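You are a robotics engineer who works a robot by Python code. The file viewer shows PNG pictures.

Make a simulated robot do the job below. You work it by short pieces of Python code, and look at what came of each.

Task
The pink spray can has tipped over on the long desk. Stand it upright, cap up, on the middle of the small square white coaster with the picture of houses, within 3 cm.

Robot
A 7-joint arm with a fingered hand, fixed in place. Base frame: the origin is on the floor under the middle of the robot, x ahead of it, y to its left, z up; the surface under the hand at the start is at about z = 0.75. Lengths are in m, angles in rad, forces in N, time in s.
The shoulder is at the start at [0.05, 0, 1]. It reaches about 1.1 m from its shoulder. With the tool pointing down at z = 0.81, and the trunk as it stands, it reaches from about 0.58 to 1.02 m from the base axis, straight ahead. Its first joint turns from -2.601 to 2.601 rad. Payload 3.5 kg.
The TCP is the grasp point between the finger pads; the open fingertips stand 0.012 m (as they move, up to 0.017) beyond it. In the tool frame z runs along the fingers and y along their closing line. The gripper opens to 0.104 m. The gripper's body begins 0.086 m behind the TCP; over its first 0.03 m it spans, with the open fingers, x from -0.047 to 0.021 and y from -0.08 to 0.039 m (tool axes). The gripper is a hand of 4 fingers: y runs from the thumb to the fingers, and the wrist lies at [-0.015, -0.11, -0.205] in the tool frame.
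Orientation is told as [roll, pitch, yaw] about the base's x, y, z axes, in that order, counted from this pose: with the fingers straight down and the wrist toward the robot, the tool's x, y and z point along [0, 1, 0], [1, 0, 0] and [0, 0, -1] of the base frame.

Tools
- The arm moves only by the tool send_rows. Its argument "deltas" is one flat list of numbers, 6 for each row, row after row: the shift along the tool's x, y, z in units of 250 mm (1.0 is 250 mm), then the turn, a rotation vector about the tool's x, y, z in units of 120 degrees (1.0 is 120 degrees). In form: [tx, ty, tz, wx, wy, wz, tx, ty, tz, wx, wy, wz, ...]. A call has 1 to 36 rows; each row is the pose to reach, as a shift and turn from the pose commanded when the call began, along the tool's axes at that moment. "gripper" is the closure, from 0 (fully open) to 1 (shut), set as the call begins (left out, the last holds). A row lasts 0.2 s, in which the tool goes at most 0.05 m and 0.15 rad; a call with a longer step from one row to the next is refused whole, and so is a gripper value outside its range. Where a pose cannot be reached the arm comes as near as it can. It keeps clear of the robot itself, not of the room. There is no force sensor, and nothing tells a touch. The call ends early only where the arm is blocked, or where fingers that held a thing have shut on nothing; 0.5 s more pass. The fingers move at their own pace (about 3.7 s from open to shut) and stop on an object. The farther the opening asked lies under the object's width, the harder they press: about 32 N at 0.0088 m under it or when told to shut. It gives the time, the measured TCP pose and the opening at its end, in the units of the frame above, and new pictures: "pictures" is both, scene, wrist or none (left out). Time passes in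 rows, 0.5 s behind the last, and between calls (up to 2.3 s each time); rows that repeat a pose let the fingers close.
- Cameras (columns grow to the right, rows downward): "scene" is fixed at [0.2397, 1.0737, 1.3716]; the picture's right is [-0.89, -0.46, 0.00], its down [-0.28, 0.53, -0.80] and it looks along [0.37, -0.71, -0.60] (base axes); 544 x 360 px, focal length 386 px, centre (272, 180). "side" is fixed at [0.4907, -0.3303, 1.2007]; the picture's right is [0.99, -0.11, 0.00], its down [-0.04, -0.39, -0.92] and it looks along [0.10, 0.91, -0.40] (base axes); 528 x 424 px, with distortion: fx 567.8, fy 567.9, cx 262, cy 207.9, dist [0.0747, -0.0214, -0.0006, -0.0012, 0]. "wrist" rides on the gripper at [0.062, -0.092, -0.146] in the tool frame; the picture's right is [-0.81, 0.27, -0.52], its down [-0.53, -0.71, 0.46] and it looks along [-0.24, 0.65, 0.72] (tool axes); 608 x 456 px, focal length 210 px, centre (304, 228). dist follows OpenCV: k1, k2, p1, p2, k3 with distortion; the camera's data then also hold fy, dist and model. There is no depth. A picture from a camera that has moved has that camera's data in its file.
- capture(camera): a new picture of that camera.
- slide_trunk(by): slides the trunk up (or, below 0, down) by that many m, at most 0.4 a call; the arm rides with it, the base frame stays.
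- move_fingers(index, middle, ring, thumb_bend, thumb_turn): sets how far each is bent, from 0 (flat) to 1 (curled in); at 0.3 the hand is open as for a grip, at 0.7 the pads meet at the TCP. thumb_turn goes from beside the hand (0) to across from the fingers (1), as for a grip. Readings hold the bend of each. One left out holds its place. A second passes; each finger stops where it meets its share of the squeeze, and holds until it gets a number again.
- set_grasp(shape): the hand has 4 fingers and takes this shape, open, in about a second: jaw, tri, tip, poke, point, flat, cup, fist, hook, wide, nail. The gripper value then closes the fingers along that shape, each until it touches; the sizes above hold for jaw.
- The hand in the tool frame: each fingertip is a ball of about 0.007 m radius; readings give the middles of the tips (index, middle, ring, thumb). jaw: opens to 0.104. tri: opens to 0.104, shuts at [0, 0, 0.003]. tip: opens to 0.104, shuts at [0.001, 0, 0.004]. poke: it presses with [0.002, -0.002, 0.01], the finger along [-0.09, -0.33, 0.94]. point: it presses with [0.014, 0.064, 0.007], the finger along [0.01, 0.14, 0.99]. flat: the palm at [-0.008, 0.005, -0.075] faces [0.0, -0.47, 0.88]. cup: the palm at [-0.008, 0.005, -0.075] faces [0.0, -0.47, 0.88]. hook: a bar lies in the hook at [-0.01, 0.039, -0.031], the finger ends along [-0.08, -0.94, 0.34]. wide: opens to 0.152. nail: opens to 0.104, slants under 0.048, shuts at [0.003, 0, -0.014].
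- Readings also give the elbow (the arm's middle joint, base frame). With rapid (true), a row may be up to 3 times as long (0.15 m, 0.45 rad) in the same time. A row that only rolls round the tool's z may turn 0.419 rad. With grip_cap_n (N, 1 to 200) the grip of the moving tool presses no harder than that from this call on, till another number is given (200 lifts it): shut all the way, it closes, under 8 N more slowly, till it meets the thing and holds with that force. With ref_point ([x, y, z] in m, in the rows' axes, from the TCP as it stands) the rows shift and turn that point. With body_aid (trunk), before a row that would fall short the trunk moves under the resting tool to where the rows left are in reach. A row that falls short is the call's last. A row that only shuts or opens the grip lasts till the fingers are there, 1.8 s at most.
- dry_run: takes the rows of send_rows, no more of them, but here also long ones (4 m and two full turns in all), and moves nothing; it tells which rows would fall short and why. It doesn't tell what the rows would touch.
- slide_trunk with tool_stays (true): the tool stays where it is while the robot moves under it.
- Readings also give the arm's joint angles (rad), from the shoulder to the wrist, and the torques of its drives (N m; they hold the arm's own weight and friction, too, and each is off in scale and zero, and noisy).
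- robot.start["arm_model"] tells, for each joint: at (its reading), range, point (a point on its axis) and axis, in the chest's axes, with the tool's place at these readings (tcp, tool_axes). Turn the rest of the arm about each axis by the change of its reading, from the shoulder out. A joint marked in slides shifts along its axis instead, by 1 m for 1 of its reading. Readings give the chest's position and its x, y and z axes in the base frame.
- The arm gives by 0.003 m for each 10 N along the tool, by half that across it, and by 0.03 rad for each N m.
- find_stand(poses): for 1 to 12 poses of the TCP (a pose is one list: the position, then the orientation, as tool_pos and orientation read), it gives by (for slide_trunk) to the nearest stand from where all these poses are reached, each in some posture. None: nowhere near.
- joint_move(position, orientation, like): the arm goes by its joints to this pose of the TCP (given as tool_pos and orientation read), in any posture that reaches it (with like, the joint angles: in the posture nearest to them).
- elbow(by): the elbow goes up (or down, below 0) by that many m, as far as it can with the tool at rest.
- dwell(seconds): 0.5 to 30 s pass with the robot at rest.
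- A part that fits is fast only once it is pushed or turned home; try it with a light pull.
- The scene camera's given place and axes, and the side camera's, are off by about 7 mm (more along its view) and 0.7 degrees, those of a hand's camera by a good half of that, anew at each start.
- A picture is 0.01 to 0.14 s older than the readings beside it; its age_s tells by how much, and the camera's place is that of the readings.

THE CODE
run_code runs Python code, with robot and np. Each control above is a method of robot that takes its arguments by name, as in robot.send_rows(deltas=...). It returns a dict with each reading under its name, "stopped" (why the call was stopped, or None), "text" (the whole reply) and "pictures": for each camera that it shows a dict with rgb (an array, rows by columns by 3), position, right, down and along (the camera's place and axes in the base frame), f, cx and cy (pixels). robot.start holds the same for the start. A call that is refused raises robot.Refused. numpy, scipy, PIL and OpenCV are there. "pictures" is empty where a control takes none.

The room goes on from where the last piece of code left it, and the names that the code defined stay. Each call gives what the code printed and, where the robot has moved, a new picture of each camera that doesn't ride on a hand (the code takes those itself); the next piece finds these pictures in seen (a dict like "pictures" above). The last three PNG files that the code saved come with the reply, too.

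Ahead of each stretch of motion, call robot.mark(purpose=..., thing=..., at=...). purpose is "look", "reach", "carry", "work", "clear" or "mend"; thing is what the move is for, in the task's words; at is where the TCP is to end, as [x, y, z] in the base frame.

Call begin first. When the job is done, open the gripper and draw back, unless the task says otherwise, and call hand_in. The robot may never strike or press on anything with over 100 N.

Request:
begin()

```text
The code runs in /workdir/runs/start0.
time: 0.0
tool_pos: [0.4585, 0.3309, 0.9997]
orientation: [0.0, -0.001, -0.001]
gripper_width: 0.1036
shape: jaw
bend: [0.3, 0.3, 0.3, 0.3, 0.97]
fingertips: [[0.0059, 0.0578, 0.003], [-0.0101, 0.059, 0.004], [-0.0279, 0.0589, 0.0003], [0.0001, -0.059, 0.0018]]
joint angles: [-0.812, 2.011, 0.04, 0.04, -0.452, -1.536, 0.716]
joint torques: [-0.02, 13.37, 14.45, 11.61, -0.33, 0.55, 0.08]
elbow: [0.2844, 0.2495, 1.1636]
trunk travel left (down, up): [-0.485, 0.225]
chest position: [-0.0006, -0.0, 0.9994]
chest axes: [[1.0, -0.0002, 0.0007], [0.0002, 1.0, -0.0009], [-0.0007, 0.0009, 1.0]]
at 0 s; pictures: scene, side
```

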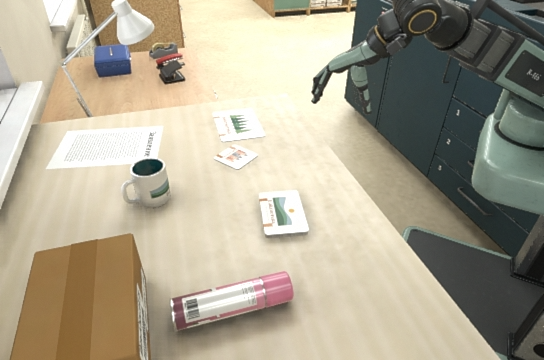

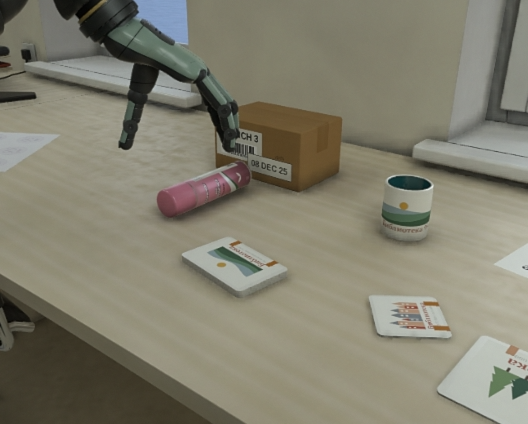

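```python
import numpy as np, cv2
from PIL import Image
S=robot.start
print({k:v for k,v in S.items() if k not in('pictures','text')})
P={}
for c in ['scene','side','wrist']:
    r=robot.capture(camera=c)
    P[c]=r['pictures'][c]
    print(c,{k:v for k,v in P[c].items() if k!='rgb'})
    im=Image.fromarray(P[c]['rgb']); im.resize((im.width*3,im.height*3),Image.BICUBIC).save(c+'0.png')
```

```text
{'stopped': None, 'time': 0.0, 'tool_pos': [0.4585, 0.3309, 0.9997], 'orientation': [0.0, -0.001, -0.001], 'gripper_width': 0.1036, 'shape': 'jaw', 'bend': [0.3, 0.3, 0.3, 0.3, 0.97], 'fingertips': [[0.0059, 0.0578, 0.003], [-0.0101, 0.059, 0.004], [-0.0279, 0.0589, 0.0003], [0.0001, -0.059, 0.0018]], 'joint angles': [-0.812, 2.011, 0.04, 0.04, -0.452, -1.536, 0.716], 'joint torques': [-0.02, 13.37, 14.45, 11.61, -0.33, 0.55, 0.08], 'elbow': [0.2844, 0.2495, 1.1636], 'trunk travel left (down, up)': [-0.485, 0.225], 'chest position': [-0.0006, -0.0, 0.9994], 'chest axes': [[1.0, -0.0002, 0.0007], [0.0002, 1.0, -0.0009], [-0.0007, 0.0009, 1.0]], 'arm_model': {'at': [-0.81088, 2.01114, 0.04032, 0.04032, -0.45169, -1.53624, 0.71576], 'range': [[-2.56563, 2.56563], [0.66323, 2.40855], [0.0, 0.24435], [0.0, 0.24435], [-2.86234, 2.86234], [-2.00713, 2.00713], [-3.00197, 3.00197]], 'point': [[0.0506, -0.0008, -0.1294], [0.0507, -0.0009, 0.0006], [0.2504, 0.209, 0.1372], [0.288, 0.2486, 0.1629], [0.288, 0.2486, 0.1629], [0.3503, 0.3141, 0.2056], [0.3894, 0.3141, 0.1536]], 'axis': [[-0.0007, 0.0009, -1.0], [0.7249, -0.6889, -0.0011], [0.6234, 0.6553, 0.4265], [0.6234, 0.6553, 0.4265], [0.6234, 0.6553, 0.4265], [0.5242, -0.755, 0.3938], [0.6013, 0.0007, -0.7991]], 'slides': [False, False, True, True, False, False, False], 'tcp': [0.4606, 0.3293, 0.0003], 'tool_axes': [[0.0001, 1.0, 0.0009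], [1.0, -0.0001, -0.0007], [-0.0007, 0.0009, -1.0]]}}
scene {'position': array([0.2397, 1.0737, 1.3716]), 'right': array([-0.8854, -0.4649,  0.    ]), 'down': array([-0.2789,  0.5312, -0.8001]), 'along': array([ 0.3719, -0.7084, -0.5999]), 'f': 386.5, 'cx': 272.0, 'cy': 180.0, 'age_s': 0.102}
side {'position': array([ 0.4907, -0.3303,  1.2007]), 'right': array([ 0.9939, -0.1103,  0.    ]), 'down': array([-0.0438, -0.3946, -0.9178]), 'along': array([ 0.1012,  0.9122, -0.397 ]), 'f': 567.8, 'cx': 262.0, 'cy': 207.9, 'fy': 567.9, 'dist': array([ 0.0747, -0.0214, -0.0006, -0.0012,  0.    ]), 'model': 'radial', 'age_s': 0.067}
wrist {'position': array([0.3671, 0.3927, 1.146 ]), 'right': array([ 0.2732, -0.8102,  0.5186]), 'down': array([-0.7136, -0.5321, -0.4557]), 'along': array([ 0.6451, -0.2455, -0.7236]), 'f': 210.1, 'cx': 304.0, 'cy': 228.0, 'age_s': 0.029}
at 0 s; pictures: scene0.png, side0.png, wrist0.png
```

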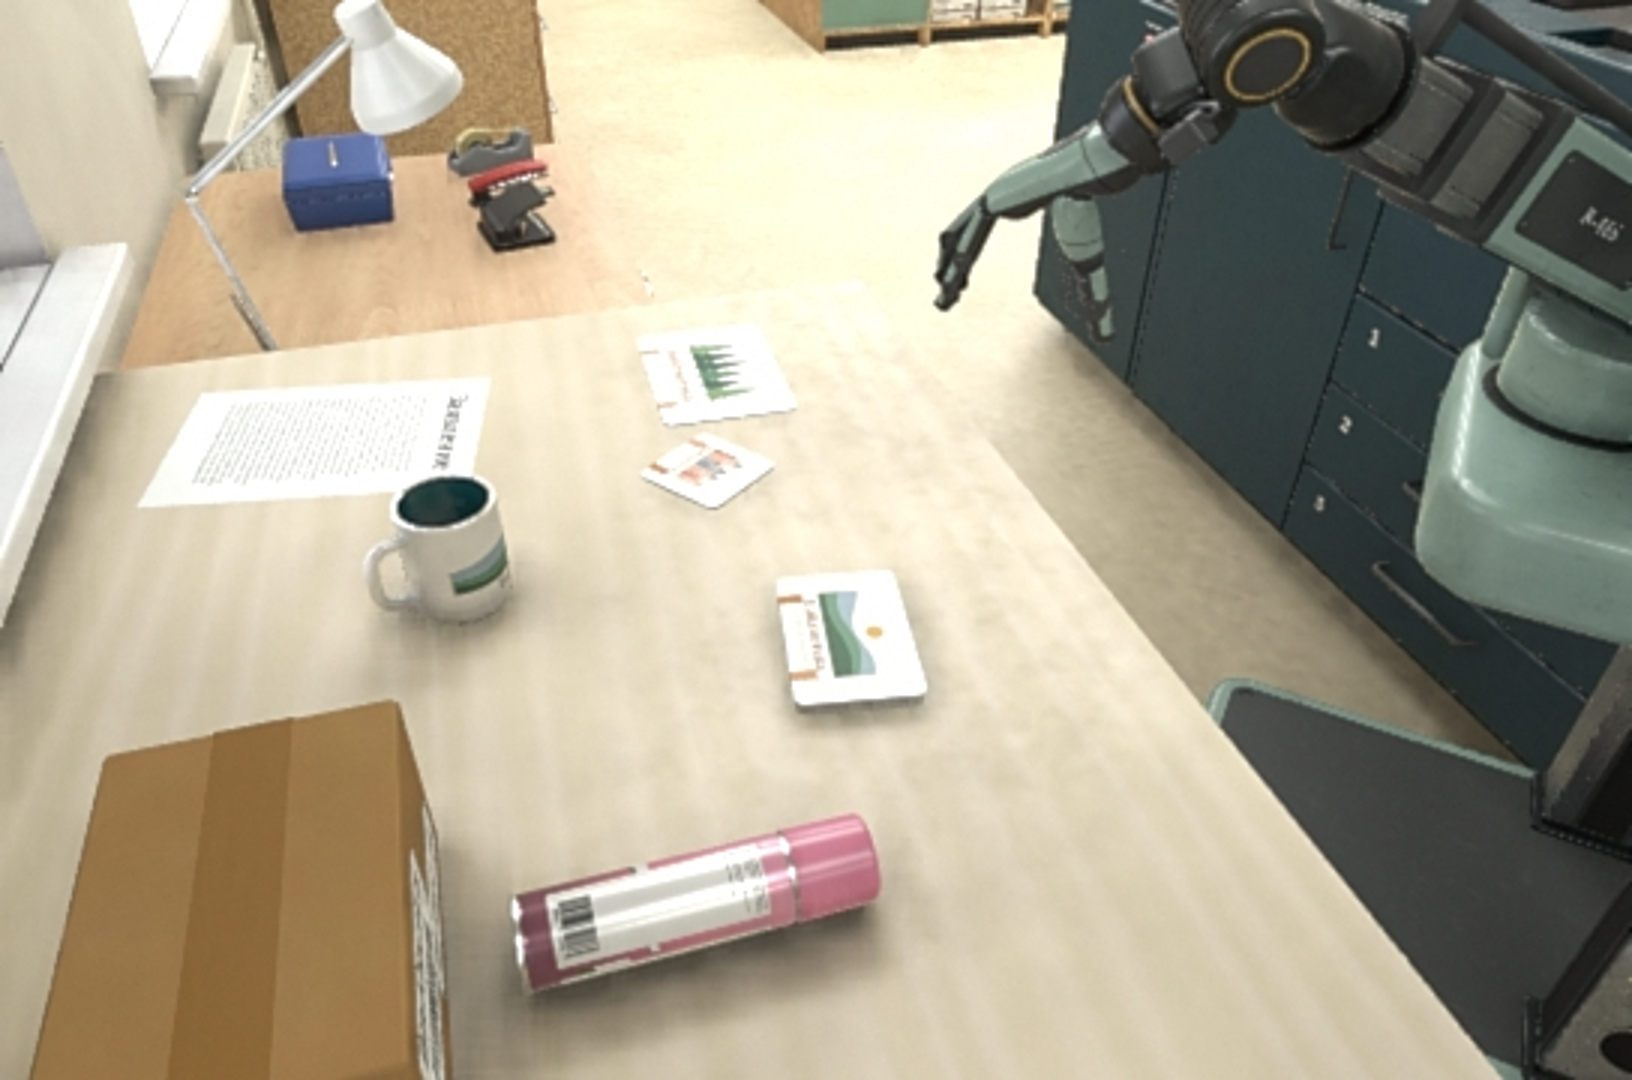

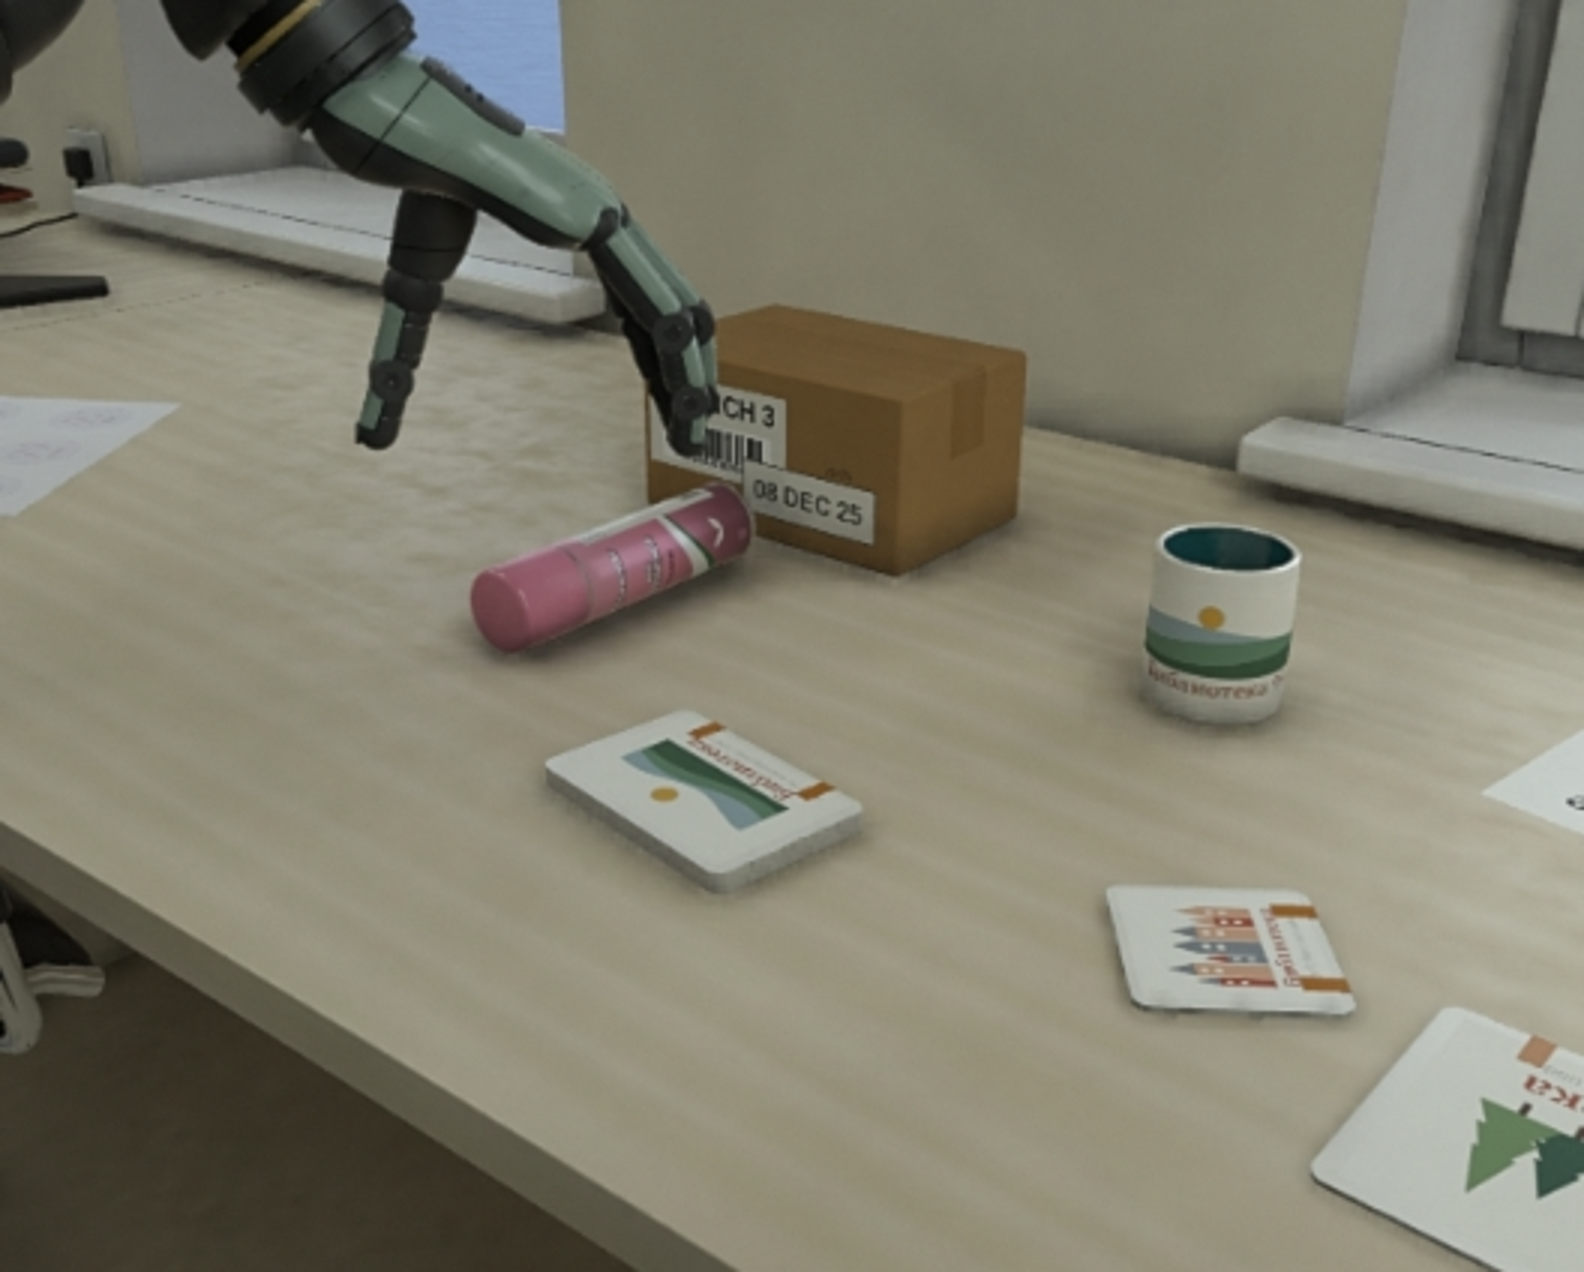

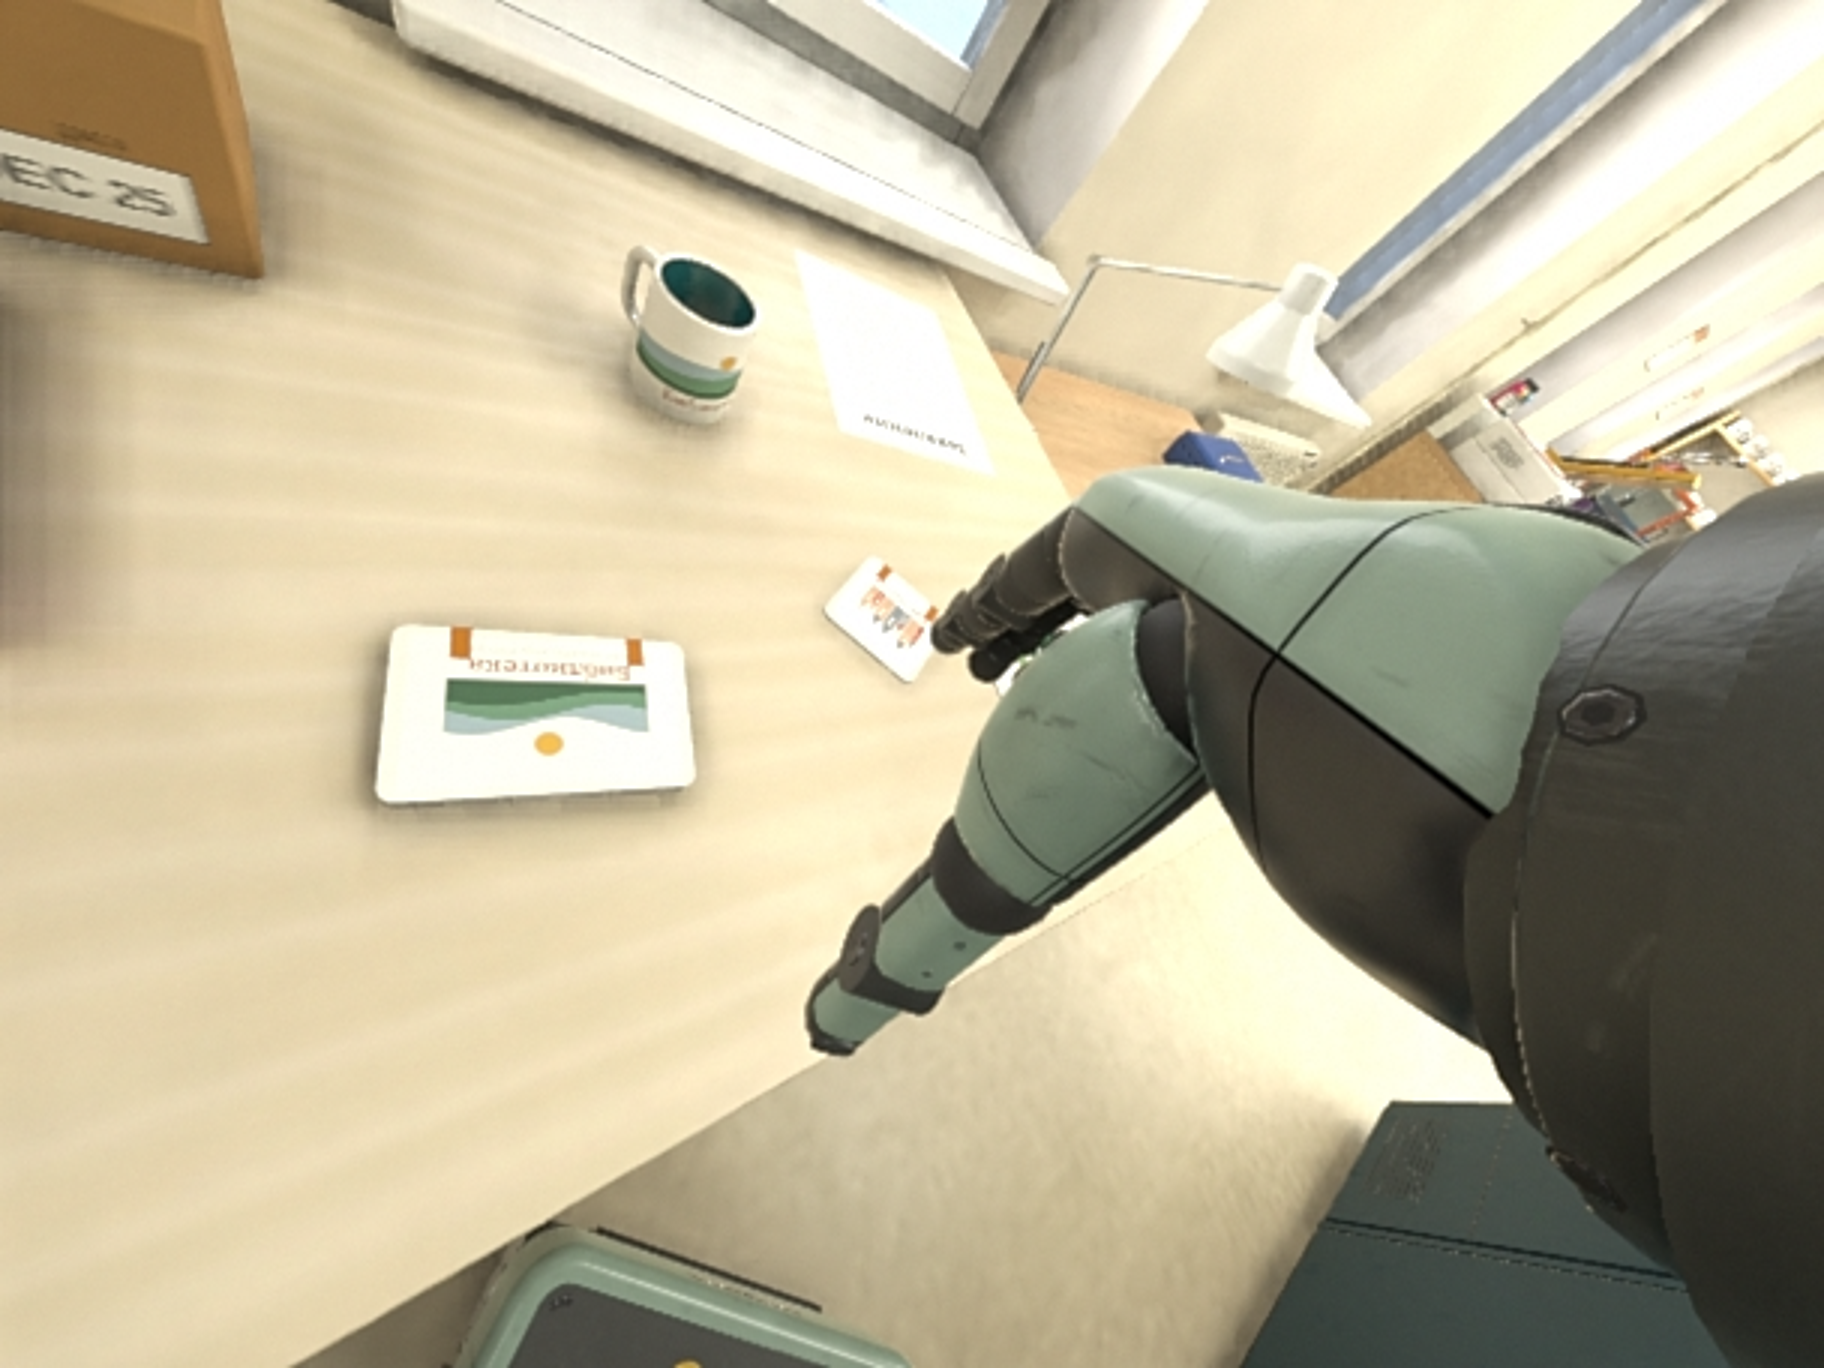

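```python
def ray(c,u,v):
    fy=c.get('fy',c['f'])
    if 'dist' in c:
        K=np.array([[c['f'],0,c['cx']],[0,fy,c['cy']],[0,0,1]])
        x,y=cv2.undistortPoints(np.array([[[u,v]]],float),K,np.array(c['dist']))[0,0]
    else: x,y=(u-c['cx'])/c['f'],(v-c['cy'])/fy
    d=np.array(c['along'])+x*np.array(c['right'])+y*np.array(c['down'])
    return np.array(c['position']),d/np.linalg.norm(d)
def proj(c,p):
    p=np.atleast_2d(p)-np.array(c['position'])
    X=p@np.array(c['right']);Y=p@np.array(c['down']);Z=p@np.array(c['along'])
    x,y=X/Z,Y/Z
    if 'dist' in c:
        k1,k2,p1,p2,k3=c['dist'];r2=x*x+y*y;s=1+k1*r2+k2*r2**2+k3*r2**3
        x,y=x*s+2*p1*x*y+p2*(r2+2*x*x),y*s+p1*(r2+2*y*y)+2*p2*x*y
    return np.c_[c['cx']+c['f']*x,c['cy']+c.get('fy',c['f'])*y]
def onz(c,u,v,z):
    o,d=ray(c,u,v);return o+d*(z-o[2])/d[2]
def tri(obs):
    A=np.zeros((3,3));b=np.zeros(3)
    rs=[ray(c,u,v) for c,u,v in obs]
    for o,d in rs:
        M=np.eye(3)-np.outer(d,d);A+=M;b+=M@o
    p=np.linalg.solve(A,b)
    return p,[round(float(np.linalg.norm(np.cross(p-o,d))),4) for o,d in rs]
np.set_printoptions(precision=4,suppress=True)
def crop(c,box,s,name):
    im=Image.fromarray(c['rgb']).crop(box);im.resize((im.width*s,im.height*s),Image.BICUBIC).save(name)
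q=lambda u:(u+.5)/3-.5
sc,si,wr=P['scene'],P['side'],P['wrist']
pts={'coaster A':[(sc,714,508),(si,1106,887),(wr,822,610)],
'coaster B':[(sc,640,473),(si,1303,890),(wr,873,554)],
'coaster C':[(sc,702,433),(si,1358,1010)],
'coaster D':[(sc,776,464),(si,1136,1006),(wr,910,685)],
'sun':[(sc,874,632),(si,664,794),(wr,549,743)],
'box top corner':[(sc,397,701),(si,903,401),(wr,208,40)],
'box top corner2':[(sc,106,758),(si,1026,352)],
'box bottom':[(si,897,575),(wr,263,277)],
'mug top':[(sc,445,501),(si,1229,547),(wr,708,292)],
'thumb':[(sc,1100,330),(si,378,432),(wr,832,1025)],
}
for k,o in pts.items():
    print(k,*tri([(c,q(u),q(v)) for c,u,v in o]),[onz(c,q(u),q(v),0.753)[:2] for c,u,v in o])
crop(sc,(150,250,310,350),8,'a.png');crop(si,(140,140,300,240),8,'b.png');crop(si,(350,275,470,355),8,'c.png')
```

```text
coaster A [0.7229 0.3559 0.7606] [0.0029, 0.0037, 0.0034] [array([0.7311, 0.3425]), array([0.7238, 0.3615]), array([0.7318, 0.3583])]
coaster B [0.8144 0.3413 0.7624] [0.0027, 0.0038, 0.0036] [array([0.8252, 0.3258]), array([0.8175, 0.3492]), array([0.828 , 0.3431])]
coaster C [0.8016 0.2473 0.7602] [0.0024, 0.0024] [array([0.8116, 0.2356]), array([0.8038, 0.2546])]
coaster D [0.7095 0.2623 0.759 ] [0.0024, 0.0029, 0.0018] [array([0.7168, 0.2509]), array([0.7096, 0.2668]), array([0.7156, 0.2619])]
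sun [0.5151 0.4514 0.7707] [0.0027, 0.0034, 0.0024] [array([0.5258, 0.43  ]), array([0.5138, 0.4778]), array([0.5227, 0.4567])]
box top corner [0.6883 0.7557 0.8889] [0.0031, 0.0023, 0.0047] [array([0.8094, 0.6673]), array([0.7731, 1.2172]), array([0.8692, 0.9584])]
box top corner2 [0.7978 0.8644 0.888 ] [0.001, 0.001] [array([0.9515, 0.8064]), array([0.9324, 1.3844])]
box bottom [0.6914 0.7618 0.7623] [0.0034, 0.0034] [array([0.6922, 0.7781]), array([0.7037, 0.7739])]
mug top [0.8419 0.5548 0.8551] [0.0028, 0.0035, 0.0045] [array([0.9591, 0.4494]), array([0.9443, 0.8056]), array([1.0141, 0.6187])]
thumb [0.4023 0.333  1.0034] [0.0044, 0.0009, 0.0041] [array([ 0.521, -0.177]), array([0.291 , 1.1673]), array([0.4525, 0.2302])]
at 0 s; pictures: a.png, b.png, c.png
```

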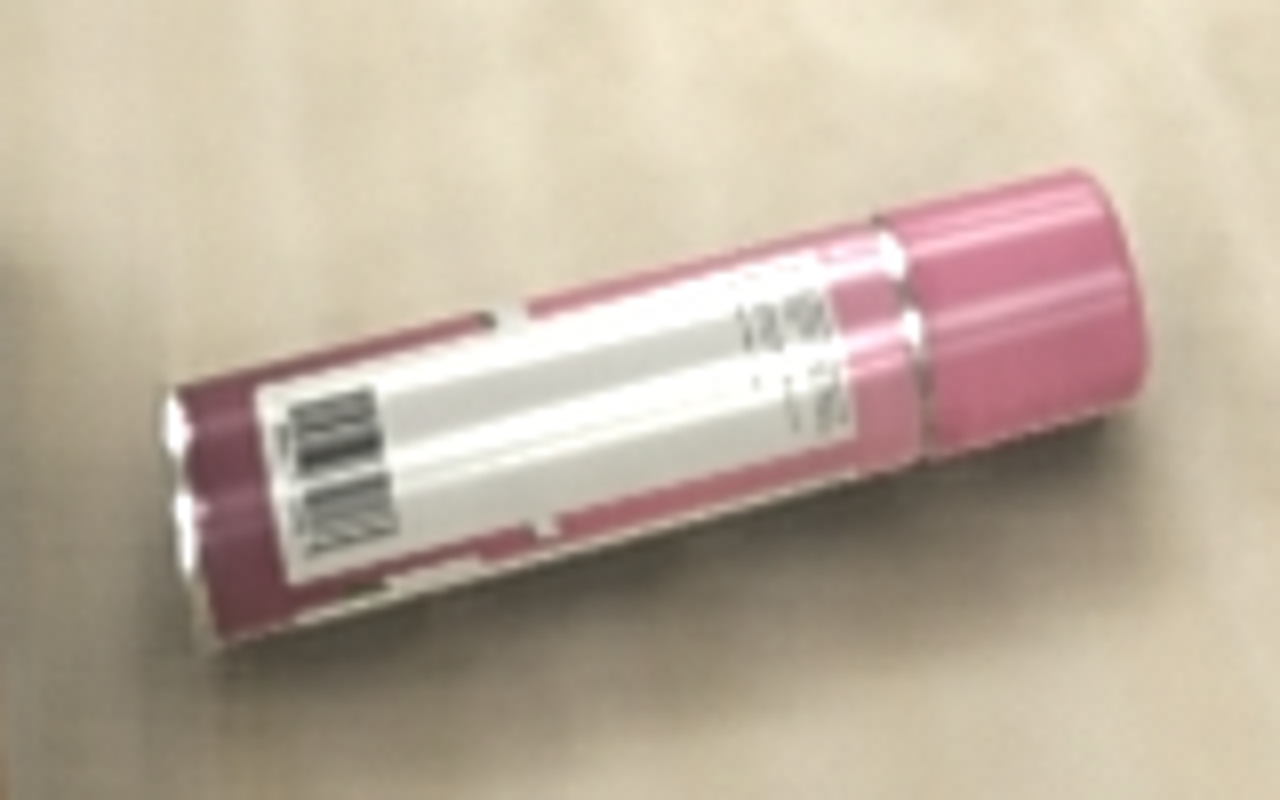

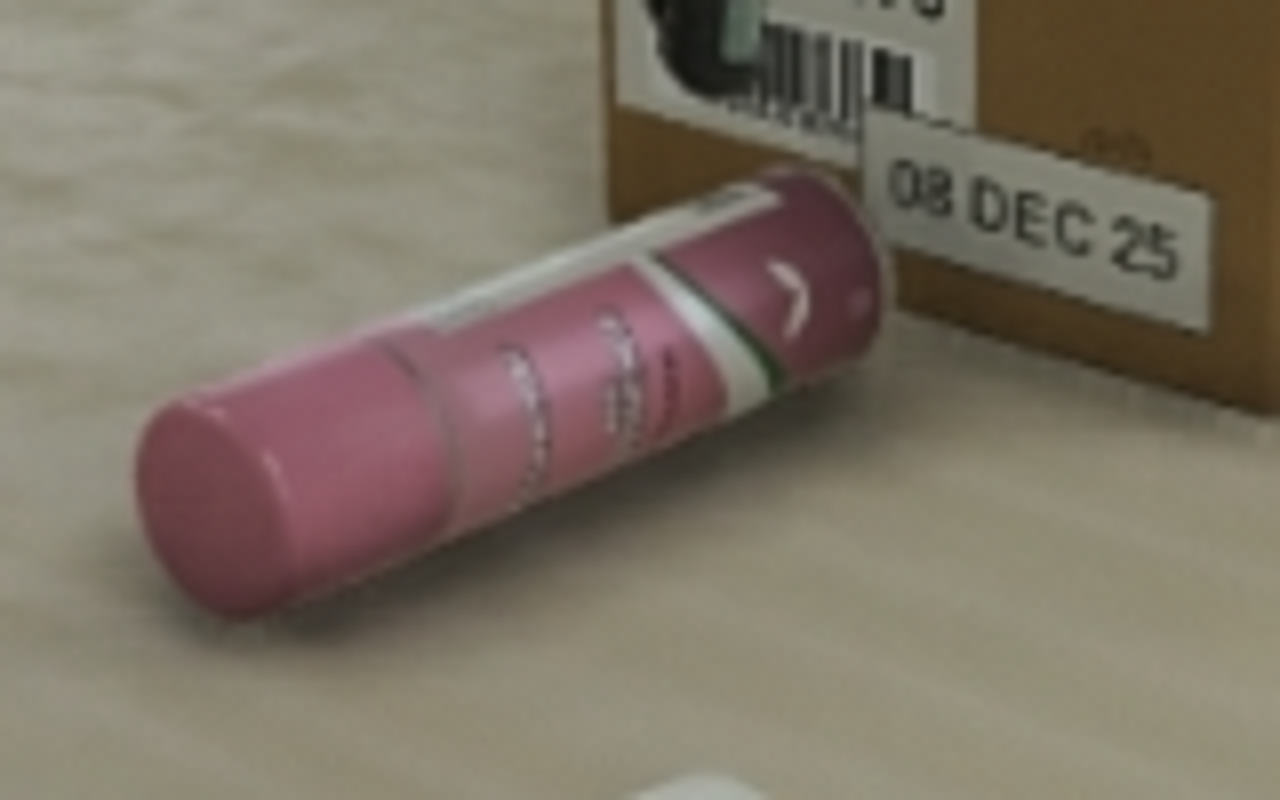

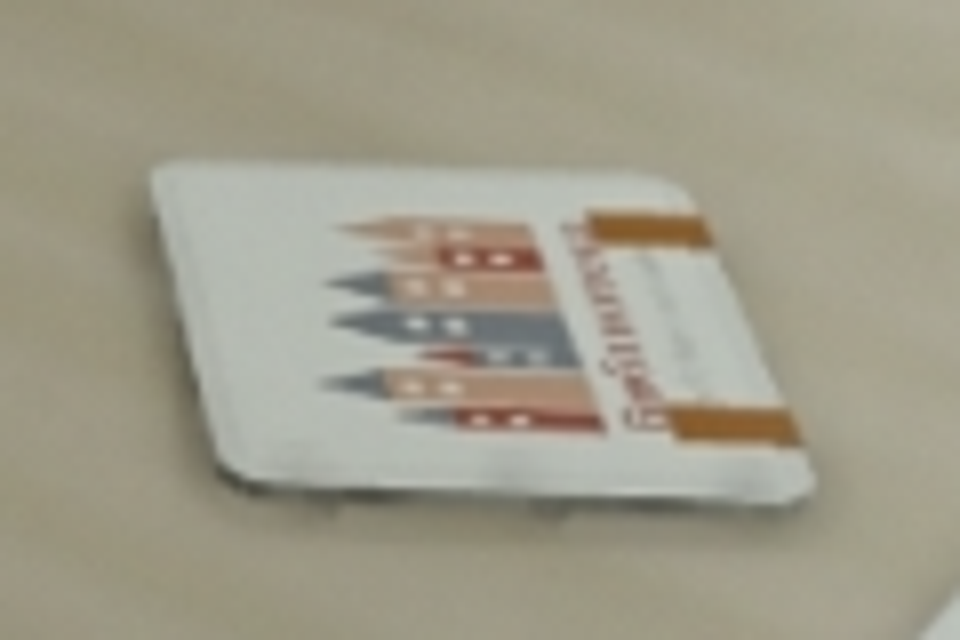

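```python
from scipy.spatial.transform import Rotation as Rot, Slerp
from scipy.optimize import least_squares
from PIL import ImageDraw
R0=np.array([[0,1,0],[1,0,0],[0,0,-1]],float).T
def Rof(o): return Rot.from_euler('xyz',o).as_matrix()@R0
def oof(R): return Rot.from_matrix(R@R0.T).as_euler('xyz')
def tips(r): return np.array(r['tool_pos'])+np.array(r['fingertips'])@Rof(r['orientation']).T
def overlay(c,box,s,name,pts=(),balls=(),col='red'):
    im=Image.fromarray(c['rgb']).crop(box);im=im.resize((im.width*s,im.height*s),Image.BICUBIC);d=ImageDraw.Draw(im)
    T=lambda uv:((uv[0]-box[0]+.5)*s-.5,(uv[1]-box[1]+.5)*s-.5)
    if len(pts):
        for uv in proj(c,np.array(pts)):
            x,y=T(uv);d.ellipse((x-1.5,y-1.5,x+1.5,y+1.5),fill='blue')
    for p in balls:
        x,y=T(proj(c,p)[0]);r=0.007*c['f']/((p-c['position'])@c['along'])*s
        d.ellipse((x-r,y-r,x+r,y+r),outline=col)
    if name: im.save(name)
    return im
T0=tips(S);print(T0)
overlay(sc,(300,55,390,125),12,'a.png',balls=T0);overlay(si,(105,90,255,165),8,'b.png',balls=T0);overlay(wr,(250,170,370,370),6,'c.png',balls=T0)
def uncrop(box,s,x,y): return (box[0]+(x+.5)/s-.5,box[1]+(y+.5)/s-.5)
bA=(150,250);bB=(140,140)
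sil=[('scene',uncrop(bA,8,*p)) for p in [(200,382),(450,319),(700,257),(860,220),(240,640),(600,547),(900,468)]]+[('side',uncrop(bB,8,*p)) for p in [(400,315),(600,232),(760,172),(470,538),(640,459),(850,368)]]
caprim=[('scene',uncrop(bA,8,*p)) for p in [(1112,210),(1135,270),(1149,340)]]+[('side',uncrop(bB,8,*p)) for p in [(135,470),(150,540),(190,597)]]
baserim=[('scene',uncrop(bA,8,*p)) for p in [(161,410),(170,500),(190,605)]]+[('side',uncrop(bB,8,*p)) for p in [(845,178),(880,225),(894,285)]]
def canres(x,C,sil=sil,caprim=caprim,baserim=baserim):
    c=x[:3];a=np.array([np.cos(x[3]),np.sin(x[3]),0]);L,r=x[4],x[5];out=[]
    for k,(u,v) in sil:
        o,d=ray(C[k],u,v);n=np.cross(d,a);n/=np.linalg.norm(n);out.append(abs((c-o)@n)-r)
    for lst,sg,dr in((caprim,-1,0.002),(baserim,1,0)):
        e=c+sg*a*L/2;b=np.cross(a,[0,0,1]);th=np.linspace(0,2*np.pi,1440)
        ring=e+(r-dr)*(np.outer(np.cos(th),b)+np.outer(np.sin(th),[0,0,1]))
        for k,(u,v) in lst:
            o,d=ray(C[k],u,v)
            # outermost crossing of the ray with the cylinder, along the axis
            w=o-e;wp=w-(w@a)*a;dp=d-(d@a)*a
            A_=dp@dp;B_=wp@dp;D=max(B_**2-A_*(wp@wp-(r-dr)**2),1e-9)
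            ts=[(-B_+s_*np.sqrt(D))/A_ for s_ in(-1,1)]
            out.append(min(sg*((w+t*d)@a) for t in ts)*np.sqrt(A_)*0.7)
    return np.array(out)
f=least_squares(canres,[0.53,0.745,0.785,0.63,0.21,0.029],args=(P,));print(f.x,f.fun);canx=f.x
```

```text
[[0.5163 0.3367 0.9968]
 [0.5175 0.3207 0.9958]
 [0.5174 0.3029 0.9995]
 [0.3995 0.3311 0.9978]]
[0.4978 0.7313 0.789  0.7799 0.2121 0.0279] [-0.0008 -0.0003 -0.     -0.0004 -0.0011 -0.0008 -0.0009 -0.0007  0.0011
  0.0011  0.0013  0.0001 -0.     -0.0013 -0.001  -0.0009  0.0013  0.0012
  0.0013 -0.0002  0.0001 -0.0001  0.0009  0.     -0.0006]
at 0 s; pictures: a.png, b.png, c.png
```

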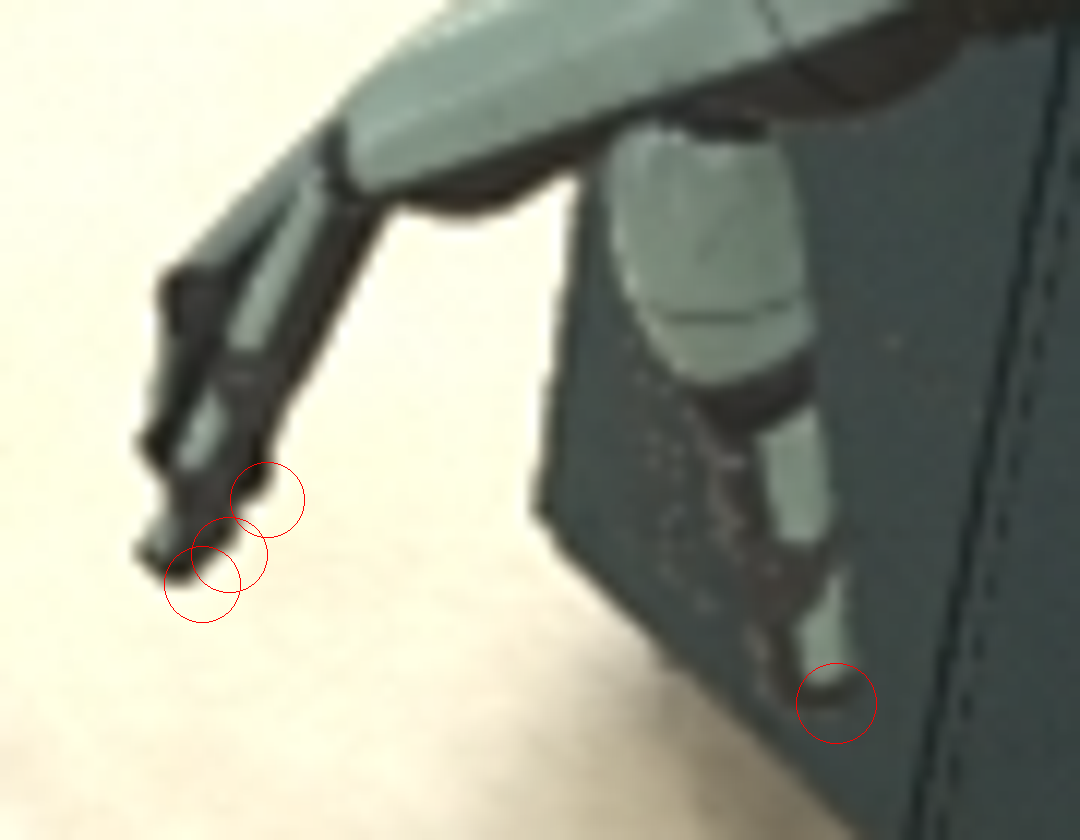

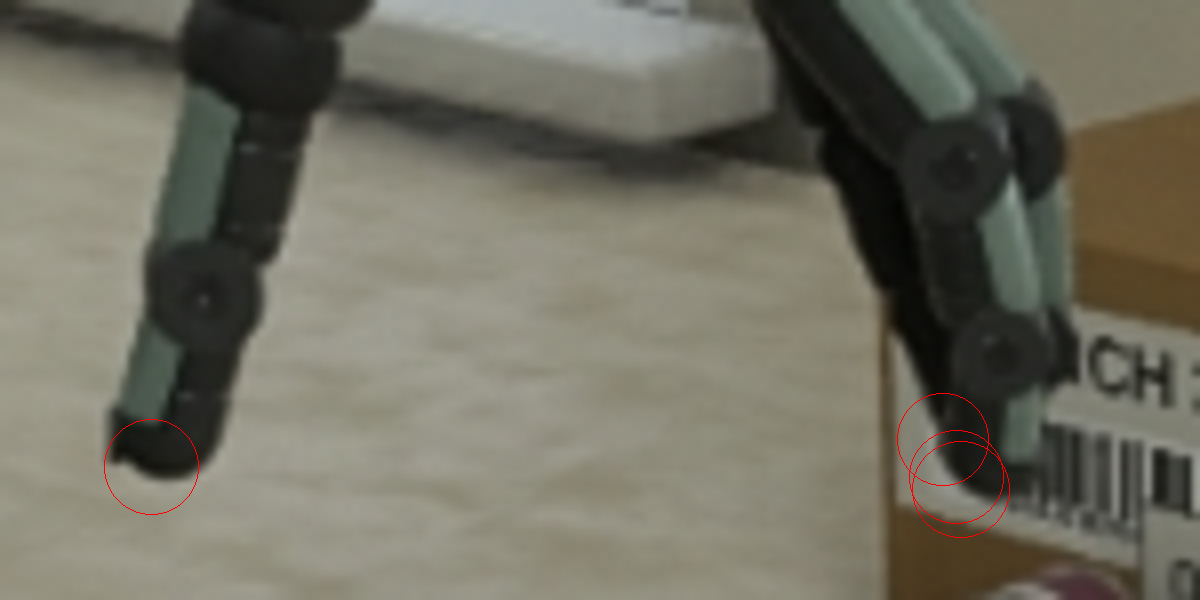

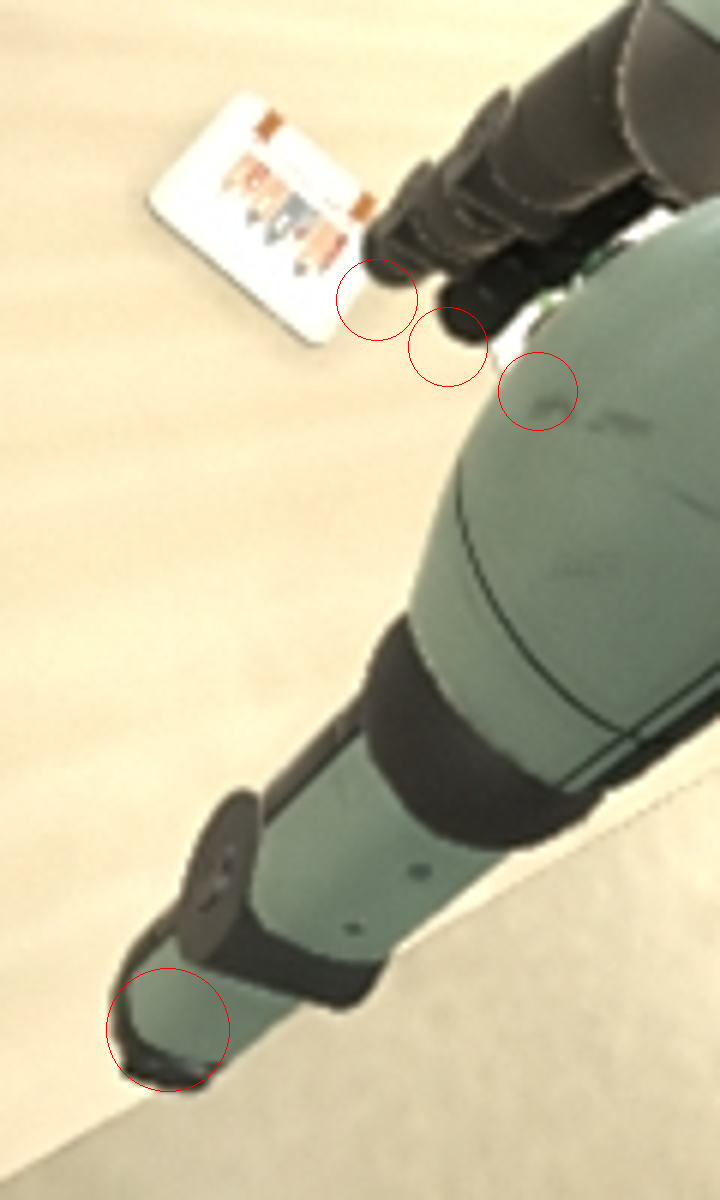

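```python
AM=S['arm_model'];q0=np.array(AM['at']);lim=np.array(AM['range'])
def fk(qq,chest=np.array([-0.0006,0,0.9994])):
    R=np.eye(3);t=np.zeros(3);pts=[]
    for i in range(7):
        a=np.array(AM['axis'][i]);a/=np.linalg.norm(a);p=np.array(AM['point'][i]);d=qq[i]-q0[i]
        if AM['slides'][i]: t=t+R@a*d
        else:
            Ri=Rot.from_rotvec(a*d).as_matrix();t=t+R@(p-Ri@p);R=R@Ri
        pts.append(R@p+t+chest)
    return R@np.array(AM['tcp'])+t+chest,R@np.array(AM['tool_axes']).T,np.array(pts)
def ik(p,R,qs,chest=np.array([-0.0006,0,0.9994])):
    def res(x):
        pp,RR,_=fk(x,chest);return np.r_[pp-p,0.3*Rot.from_matrix(RR@R.T).as_rotvec(),x[2]-x[3]]
    f=least_squares(res,qs);return f.x
def path(pa,Ra,pb,Rb,n):
    s=Slerp([0,1],Rot.from_matrix([Ra,Rb]));return [(pa+(pb-pa)*t,s(t).as_matrix()) for t in np.linspace(0,1,n+1)[1:]]
def follow(poses,qs,chest=np.array([-0.0006,0,0.9994])):
    out=[]
    for p,R in poses: qs=ik(p,R,qs,chest);out.append(qs)
    return np.array(out)
def Rup(psi,sg=1):
    z=np.array([np.cos(psi),np.sin(psi),0]);x=np.array([0,0,sg*1.]);return np.c_[x,np.cross(z,x),z]
pS=np.array(S['tool_pos']);RS=Rof(S['orientation'])
pg=np.array([0.498,0.731,0.783])
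for sg,yaw,psis in((1,134.7,(60,90,110,130,145)),(-1,-45.3,(-100,-80,-60,-30,0))):
    Rg=Rof([0,0,np.radians(yaw)])
    Q=follow(path(pS,RS,pg,Rg,15),q0);print('grasp',sg,Q[-1],'wrist',fk(Q[-1])[2][5])
    for psi in psis:
        Q1=follow(path(pg,Rg,pg+[0,0,.15],Rg,3),Q[-1])
        Rp=Rup(np.radians(psi),sg)
        Q2=follow(path(pg+[0,0,.15],Rg,np.array([.762,.302,.95]),Rp,15)+[(np.array([.762,.302,.865]),Rp)],Q1[-1])
        print(' psi',psi,'turn',round(np.degrees(Rot.from_matrix(Rp@Rg.T).magnitude())),Q2[-1],'min',Q2.min(0)[4:],'max',Q2.max(0)[4:],'wrist',fk(Q2[-1])[2][5])
```

```text
grasp 1 [-0.8914  1.5567  0.2268  0.2268  0.6423 -1.4929 -1.49  ] wrist [0.5864 0.6631 0.9882]
 psi 60 turn 169 [-0.3374  1.3022  0.0824  0.0824  2.9046 -0.2761 -1.3435] min [ 0.771  -1.5703 -1.3435] max [ 2.9046 -0.1347 -0.8607] wrist [0.5637 0.1795 0.8499]
 psi 90 turn 148 [-0.1608  1.3299  0.1138  0.1138  1.8143 -0.7938 -0.3418] min [ 0.7563 -1.6088 -1.3161] max [ 1.8143 -0.7698 -0.1529] wrist [0.6516 0.0967 0.8499]
 psi 110 turn 135 [-0.106   1.3549  0.1492  0.1492  1.6611 -1.1778 -0.2345] min [ 0.7448 -1.6324 -1.3155] max [ 1.6611 -1.1698 -0.1031] wrist [0.7284 0.0714 0.8499]
 psi 130 turn 123 [-0.0979  1.3772  0.1888  0.1888  1.5787 -1.5259 -0.1943] min [ 0.7322 -1.7113 -1.3174] max [ 1.5787 -1.5252 -0.085 ] wrist [0.8093 0.0738 0.8499]
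 psi 145 turn 114 [-0.1154  1.3908  0.2179  0.2179  1.5338 -1.7661 -0.1839] min [ 0.722  -1.8396 -1.3204] max [ 1.554  -1.6698 -0.0804] wrist [0.8668 0.0938 0.8499]
grasp -1 [-1.1483  1.5567  0.2385  0.2385 -0.6121 -1.778   1.8776] wrist [0.4096 0.799  0.9882]
 psi -100 turn 95 [-0.6869  1.4265  0.2175  0.2175 -1.5404 -1.7843  0.1475] min [-1.5626 -2.0856  0.0433] max [-0.6693 -1.7843  1.6534] wrist [0.6889 0.5233 0.88  ]
 psi -80 turn 102 [-0.7077  1.4115  0.1783  0.1783 -1.5898 -1.4597  0.1602] min [-1.5898 -1.9957  0.047 ] max [-0.6896 -1.4584  1.6404] wrist [0.6176 0.485  0.88  ]
 psi -60 turn 112 [-0.6914  1.3928  0.1388  0.1388 -1.6632 -1.1011  0.1998] min [-1.6632 -1.9441  0.0589] max [-0.7096 -1.0937  1.6294] wrist [0.5637 0.4245 0.88  ]
 psi -30 turn 129 [-0.5739  1.3636  0.0915  0.0915 -1.9726 -0.4941  0.4486] min [-1.9726 -1.9124  0.1392] max [-0.7386 -0.4557  1.6174] wrist [0.529 0.309 0.88 ]
 psi 0 turn 149 [-0.3627  1.3534  0.0776  0.0776 -4.0748 -0.355   2.4719] min [-4.4965 -1.885   0.5925] max [-0.766  -0.1088  2.9155] wrist [0.5568 0.1915 0.8801]
at 0 s; pictures: none, as the robot has not moved
```

```python
print('lamp',tri([(sc,q(365),q(20)),(wr,q(1308),q(290))]))
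cmd=[pS.copy(),Rof([0,0,0])]
def rows(poses):
    p0,Rc=cmd;out=[]
    for p,R in poses:
        out+=list(Rc.T@(p-p0)/0.25)+list(Rot.from_matrix(Rc.T@R).as_rotvec()/np.radians(120))
    return [float(v) for v in out]
LOG=[]
def send(poses,**kw):
    r=robot.send_rows(deltas=rows(poses),**kw);cmd[0]=np.array(poses[-1][0],float);cmd[1]=poses[-1][1].copy()
    print(r['text']);print('stopped',r['stopped'],'cmd',cmd[0],oof(cmd[1]));LOG.append(r);return r
def trap(t,a=0.25):
    t=np.clip(t,0,1);v=1/(1-a)
    return v*t*t/(2*a) if t<a else (1-v*(1-t)**2/(2*a) if t>1-a else v*(t-a/2))
def bez(cp,t):
    cp=[np.array(c,float) for c in cp]
    while len(cp)>1: cp=[a*(1-t)+b*t for a,b in zip(cp[:-1],cp[1:])]
    return cp[0]
def steps(poses):
    ps=[tuple(cmd)]+list(poses)
    return max(np.linalg.norm(b[0]-a[0]) for a,b in zip(ps,ps[1:])),max(Rot.from_matrix(a[1].T@b[1]).magnitude() for a,b in zip(ps,ps[1:]))
ax=np.array([np.cos(canx[3]),np.sin(canx[3]),0])
pg=canx[:3]-ax*0.008;pg[2]=0.782
yawg=canx[3]+np.pi/2
pre=pg+[0,0,0.07]
n=22
reach=[(bez([pS,pS+[0.01,0.18,0],pre+[0,0,0.09],pre],trap(t)),Rof([0,0,yawg*trap(t/0.96,0.2)])) for t in np.linspace(0,1,n+1)[1:]]
print(steps(reach));print(follow(reach,q0)[::3])
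print(robot.dry_run(deltas=rows(reach+[(pg,reach[-1][1])]))['text'])
```

```text
lamp (array([1.3452, 0.0682, 1.0573]), [0.0013, 0.0013])
(np.float64(0.03365341415065325), 0.1391273421950773)
[[-0.8175  2.0099  0.0409  0.0409 -0.4482 -1.5311  0.7077]
 [-0.8294  1.9898  0.0501  0.0501 -0.3328 -1.4313  0.5169]
 [-0.8546  1.9271  0.0777  0.0777 -0.1098 -1.2905  0.1698]
 [-0.8718  1.8501  0.1147  0.1147  0.143  -1.2203 -0.2313]
 [-0.8812  1.7749  0.1553  0.1553  0.3836 -1.2528 -0.6567]
 [-0.8879  1.706   0.194   0.194   0.5578 -1.3779 -1.061 ]
 [-0.8921  1.6544  0.2196  0.2196  0.6325 -1.5268 -1.3715]
 [-0.893   1.638   0.2238  0.2238  0.64   -1.557  -1.4399]]
every row is in reach
fingertips at the last pose, as now bent (base frame): [[0.449, 0.762, 0.779], [0.46, 0.775, 0.778], [0.472, 0.787, 0.782], [0.535, 0.683, 0.78]]
at 0 s; pictures: scene, side
```

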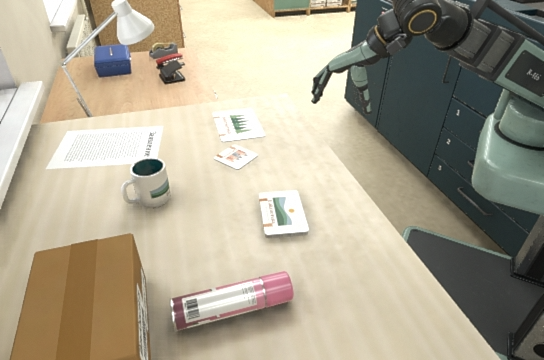

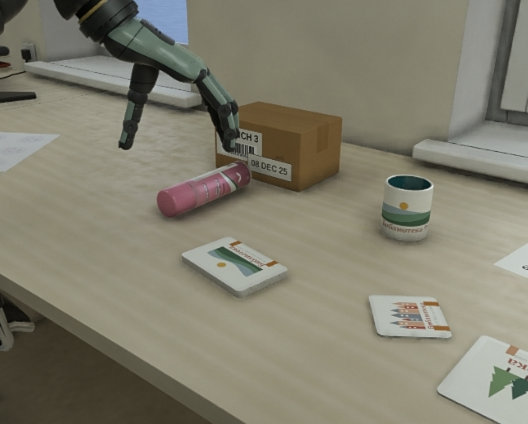

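```python
robot.mark(purpose='reach',thing='pink spray can',at=[float(v) for v in pg])
r1=send(reach,gripper=0,pictures='wrist')
W1=r1['pictures']['wrist']
P1={c:robot.capture(camera=c)['pictures'][c] for c in('scene','side')};P1['wrist']=W1
def canpts(c,a,L,r):
    b=np.cross(a,[0.1,0.2,1]) if abs(a[2])<0.9 else np.cross(a,[1,0,0]);b/=np.linalg.norm(b);e=np.cross(a,b);th=np.linspace(0,2*np.pi,48)
    return np.vstack([c+a*s+r*(np.outer(np.cos(th),b)+np.outer(np.sin(th),e)) for s in(-L/2,-L/2+0.05,0,L/2)])
cp=canpts(canx[:3],ax,canx[4],canx[5]);T1=tips(r1)
overlay(P1['scene'],(140,180,340,360),6,'a.png',pts=cp,balls=T1);overlay(P1['side'],(130,90,290,230),7,'b.png',pts=cp,balls=T1);overlay(W1,(0,0,608,456),3,'c.png',pts=cp,balls=T1)
```

```text
time: 5.5
tool_pos: [0.4932, 0.7239, 0.8529]
orientation: [0.002, 0.004, 2.347]
gripper_width: 0.1036
shape: jaw
bend: [0.3, 0.3, 0.3, 0.3, 0.97]
fingertips: [[0.0059, 0.0578, 0.003], [-0.0101, 0.059, 0.004], [-0.0279, 0.0589, 0.0003], [0.0001, -0.059, 0.0018]]
joint angles: [-0.89, 1.641, 0.223, 0.223, 0.641, -1.56, -1.438]
joint torques: [0.57, 26.52, 1.97, 1.81, 0.91, -0.08, 0.06]
elbow: [0.5183, 0.5773, 1.0523]
joints allow a turn about the tool's z of: [3.142, -0.175]
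trunk travel left (down, up): [-0.485, 0.225]
chest position: [-0.0003, 0.0005, 0.9993]
chest axes: [[1.0, 0.0, 0.0004], [0.0, 1.0, -0.0014], [-0.0004, 0.0014, 1.0]]
stopped None cmd [0.4921 0.7257 0.852 ] [0.     0.     2.3507]
at 6 s; pictures: scene, side, a.png, b.png, c.png
```

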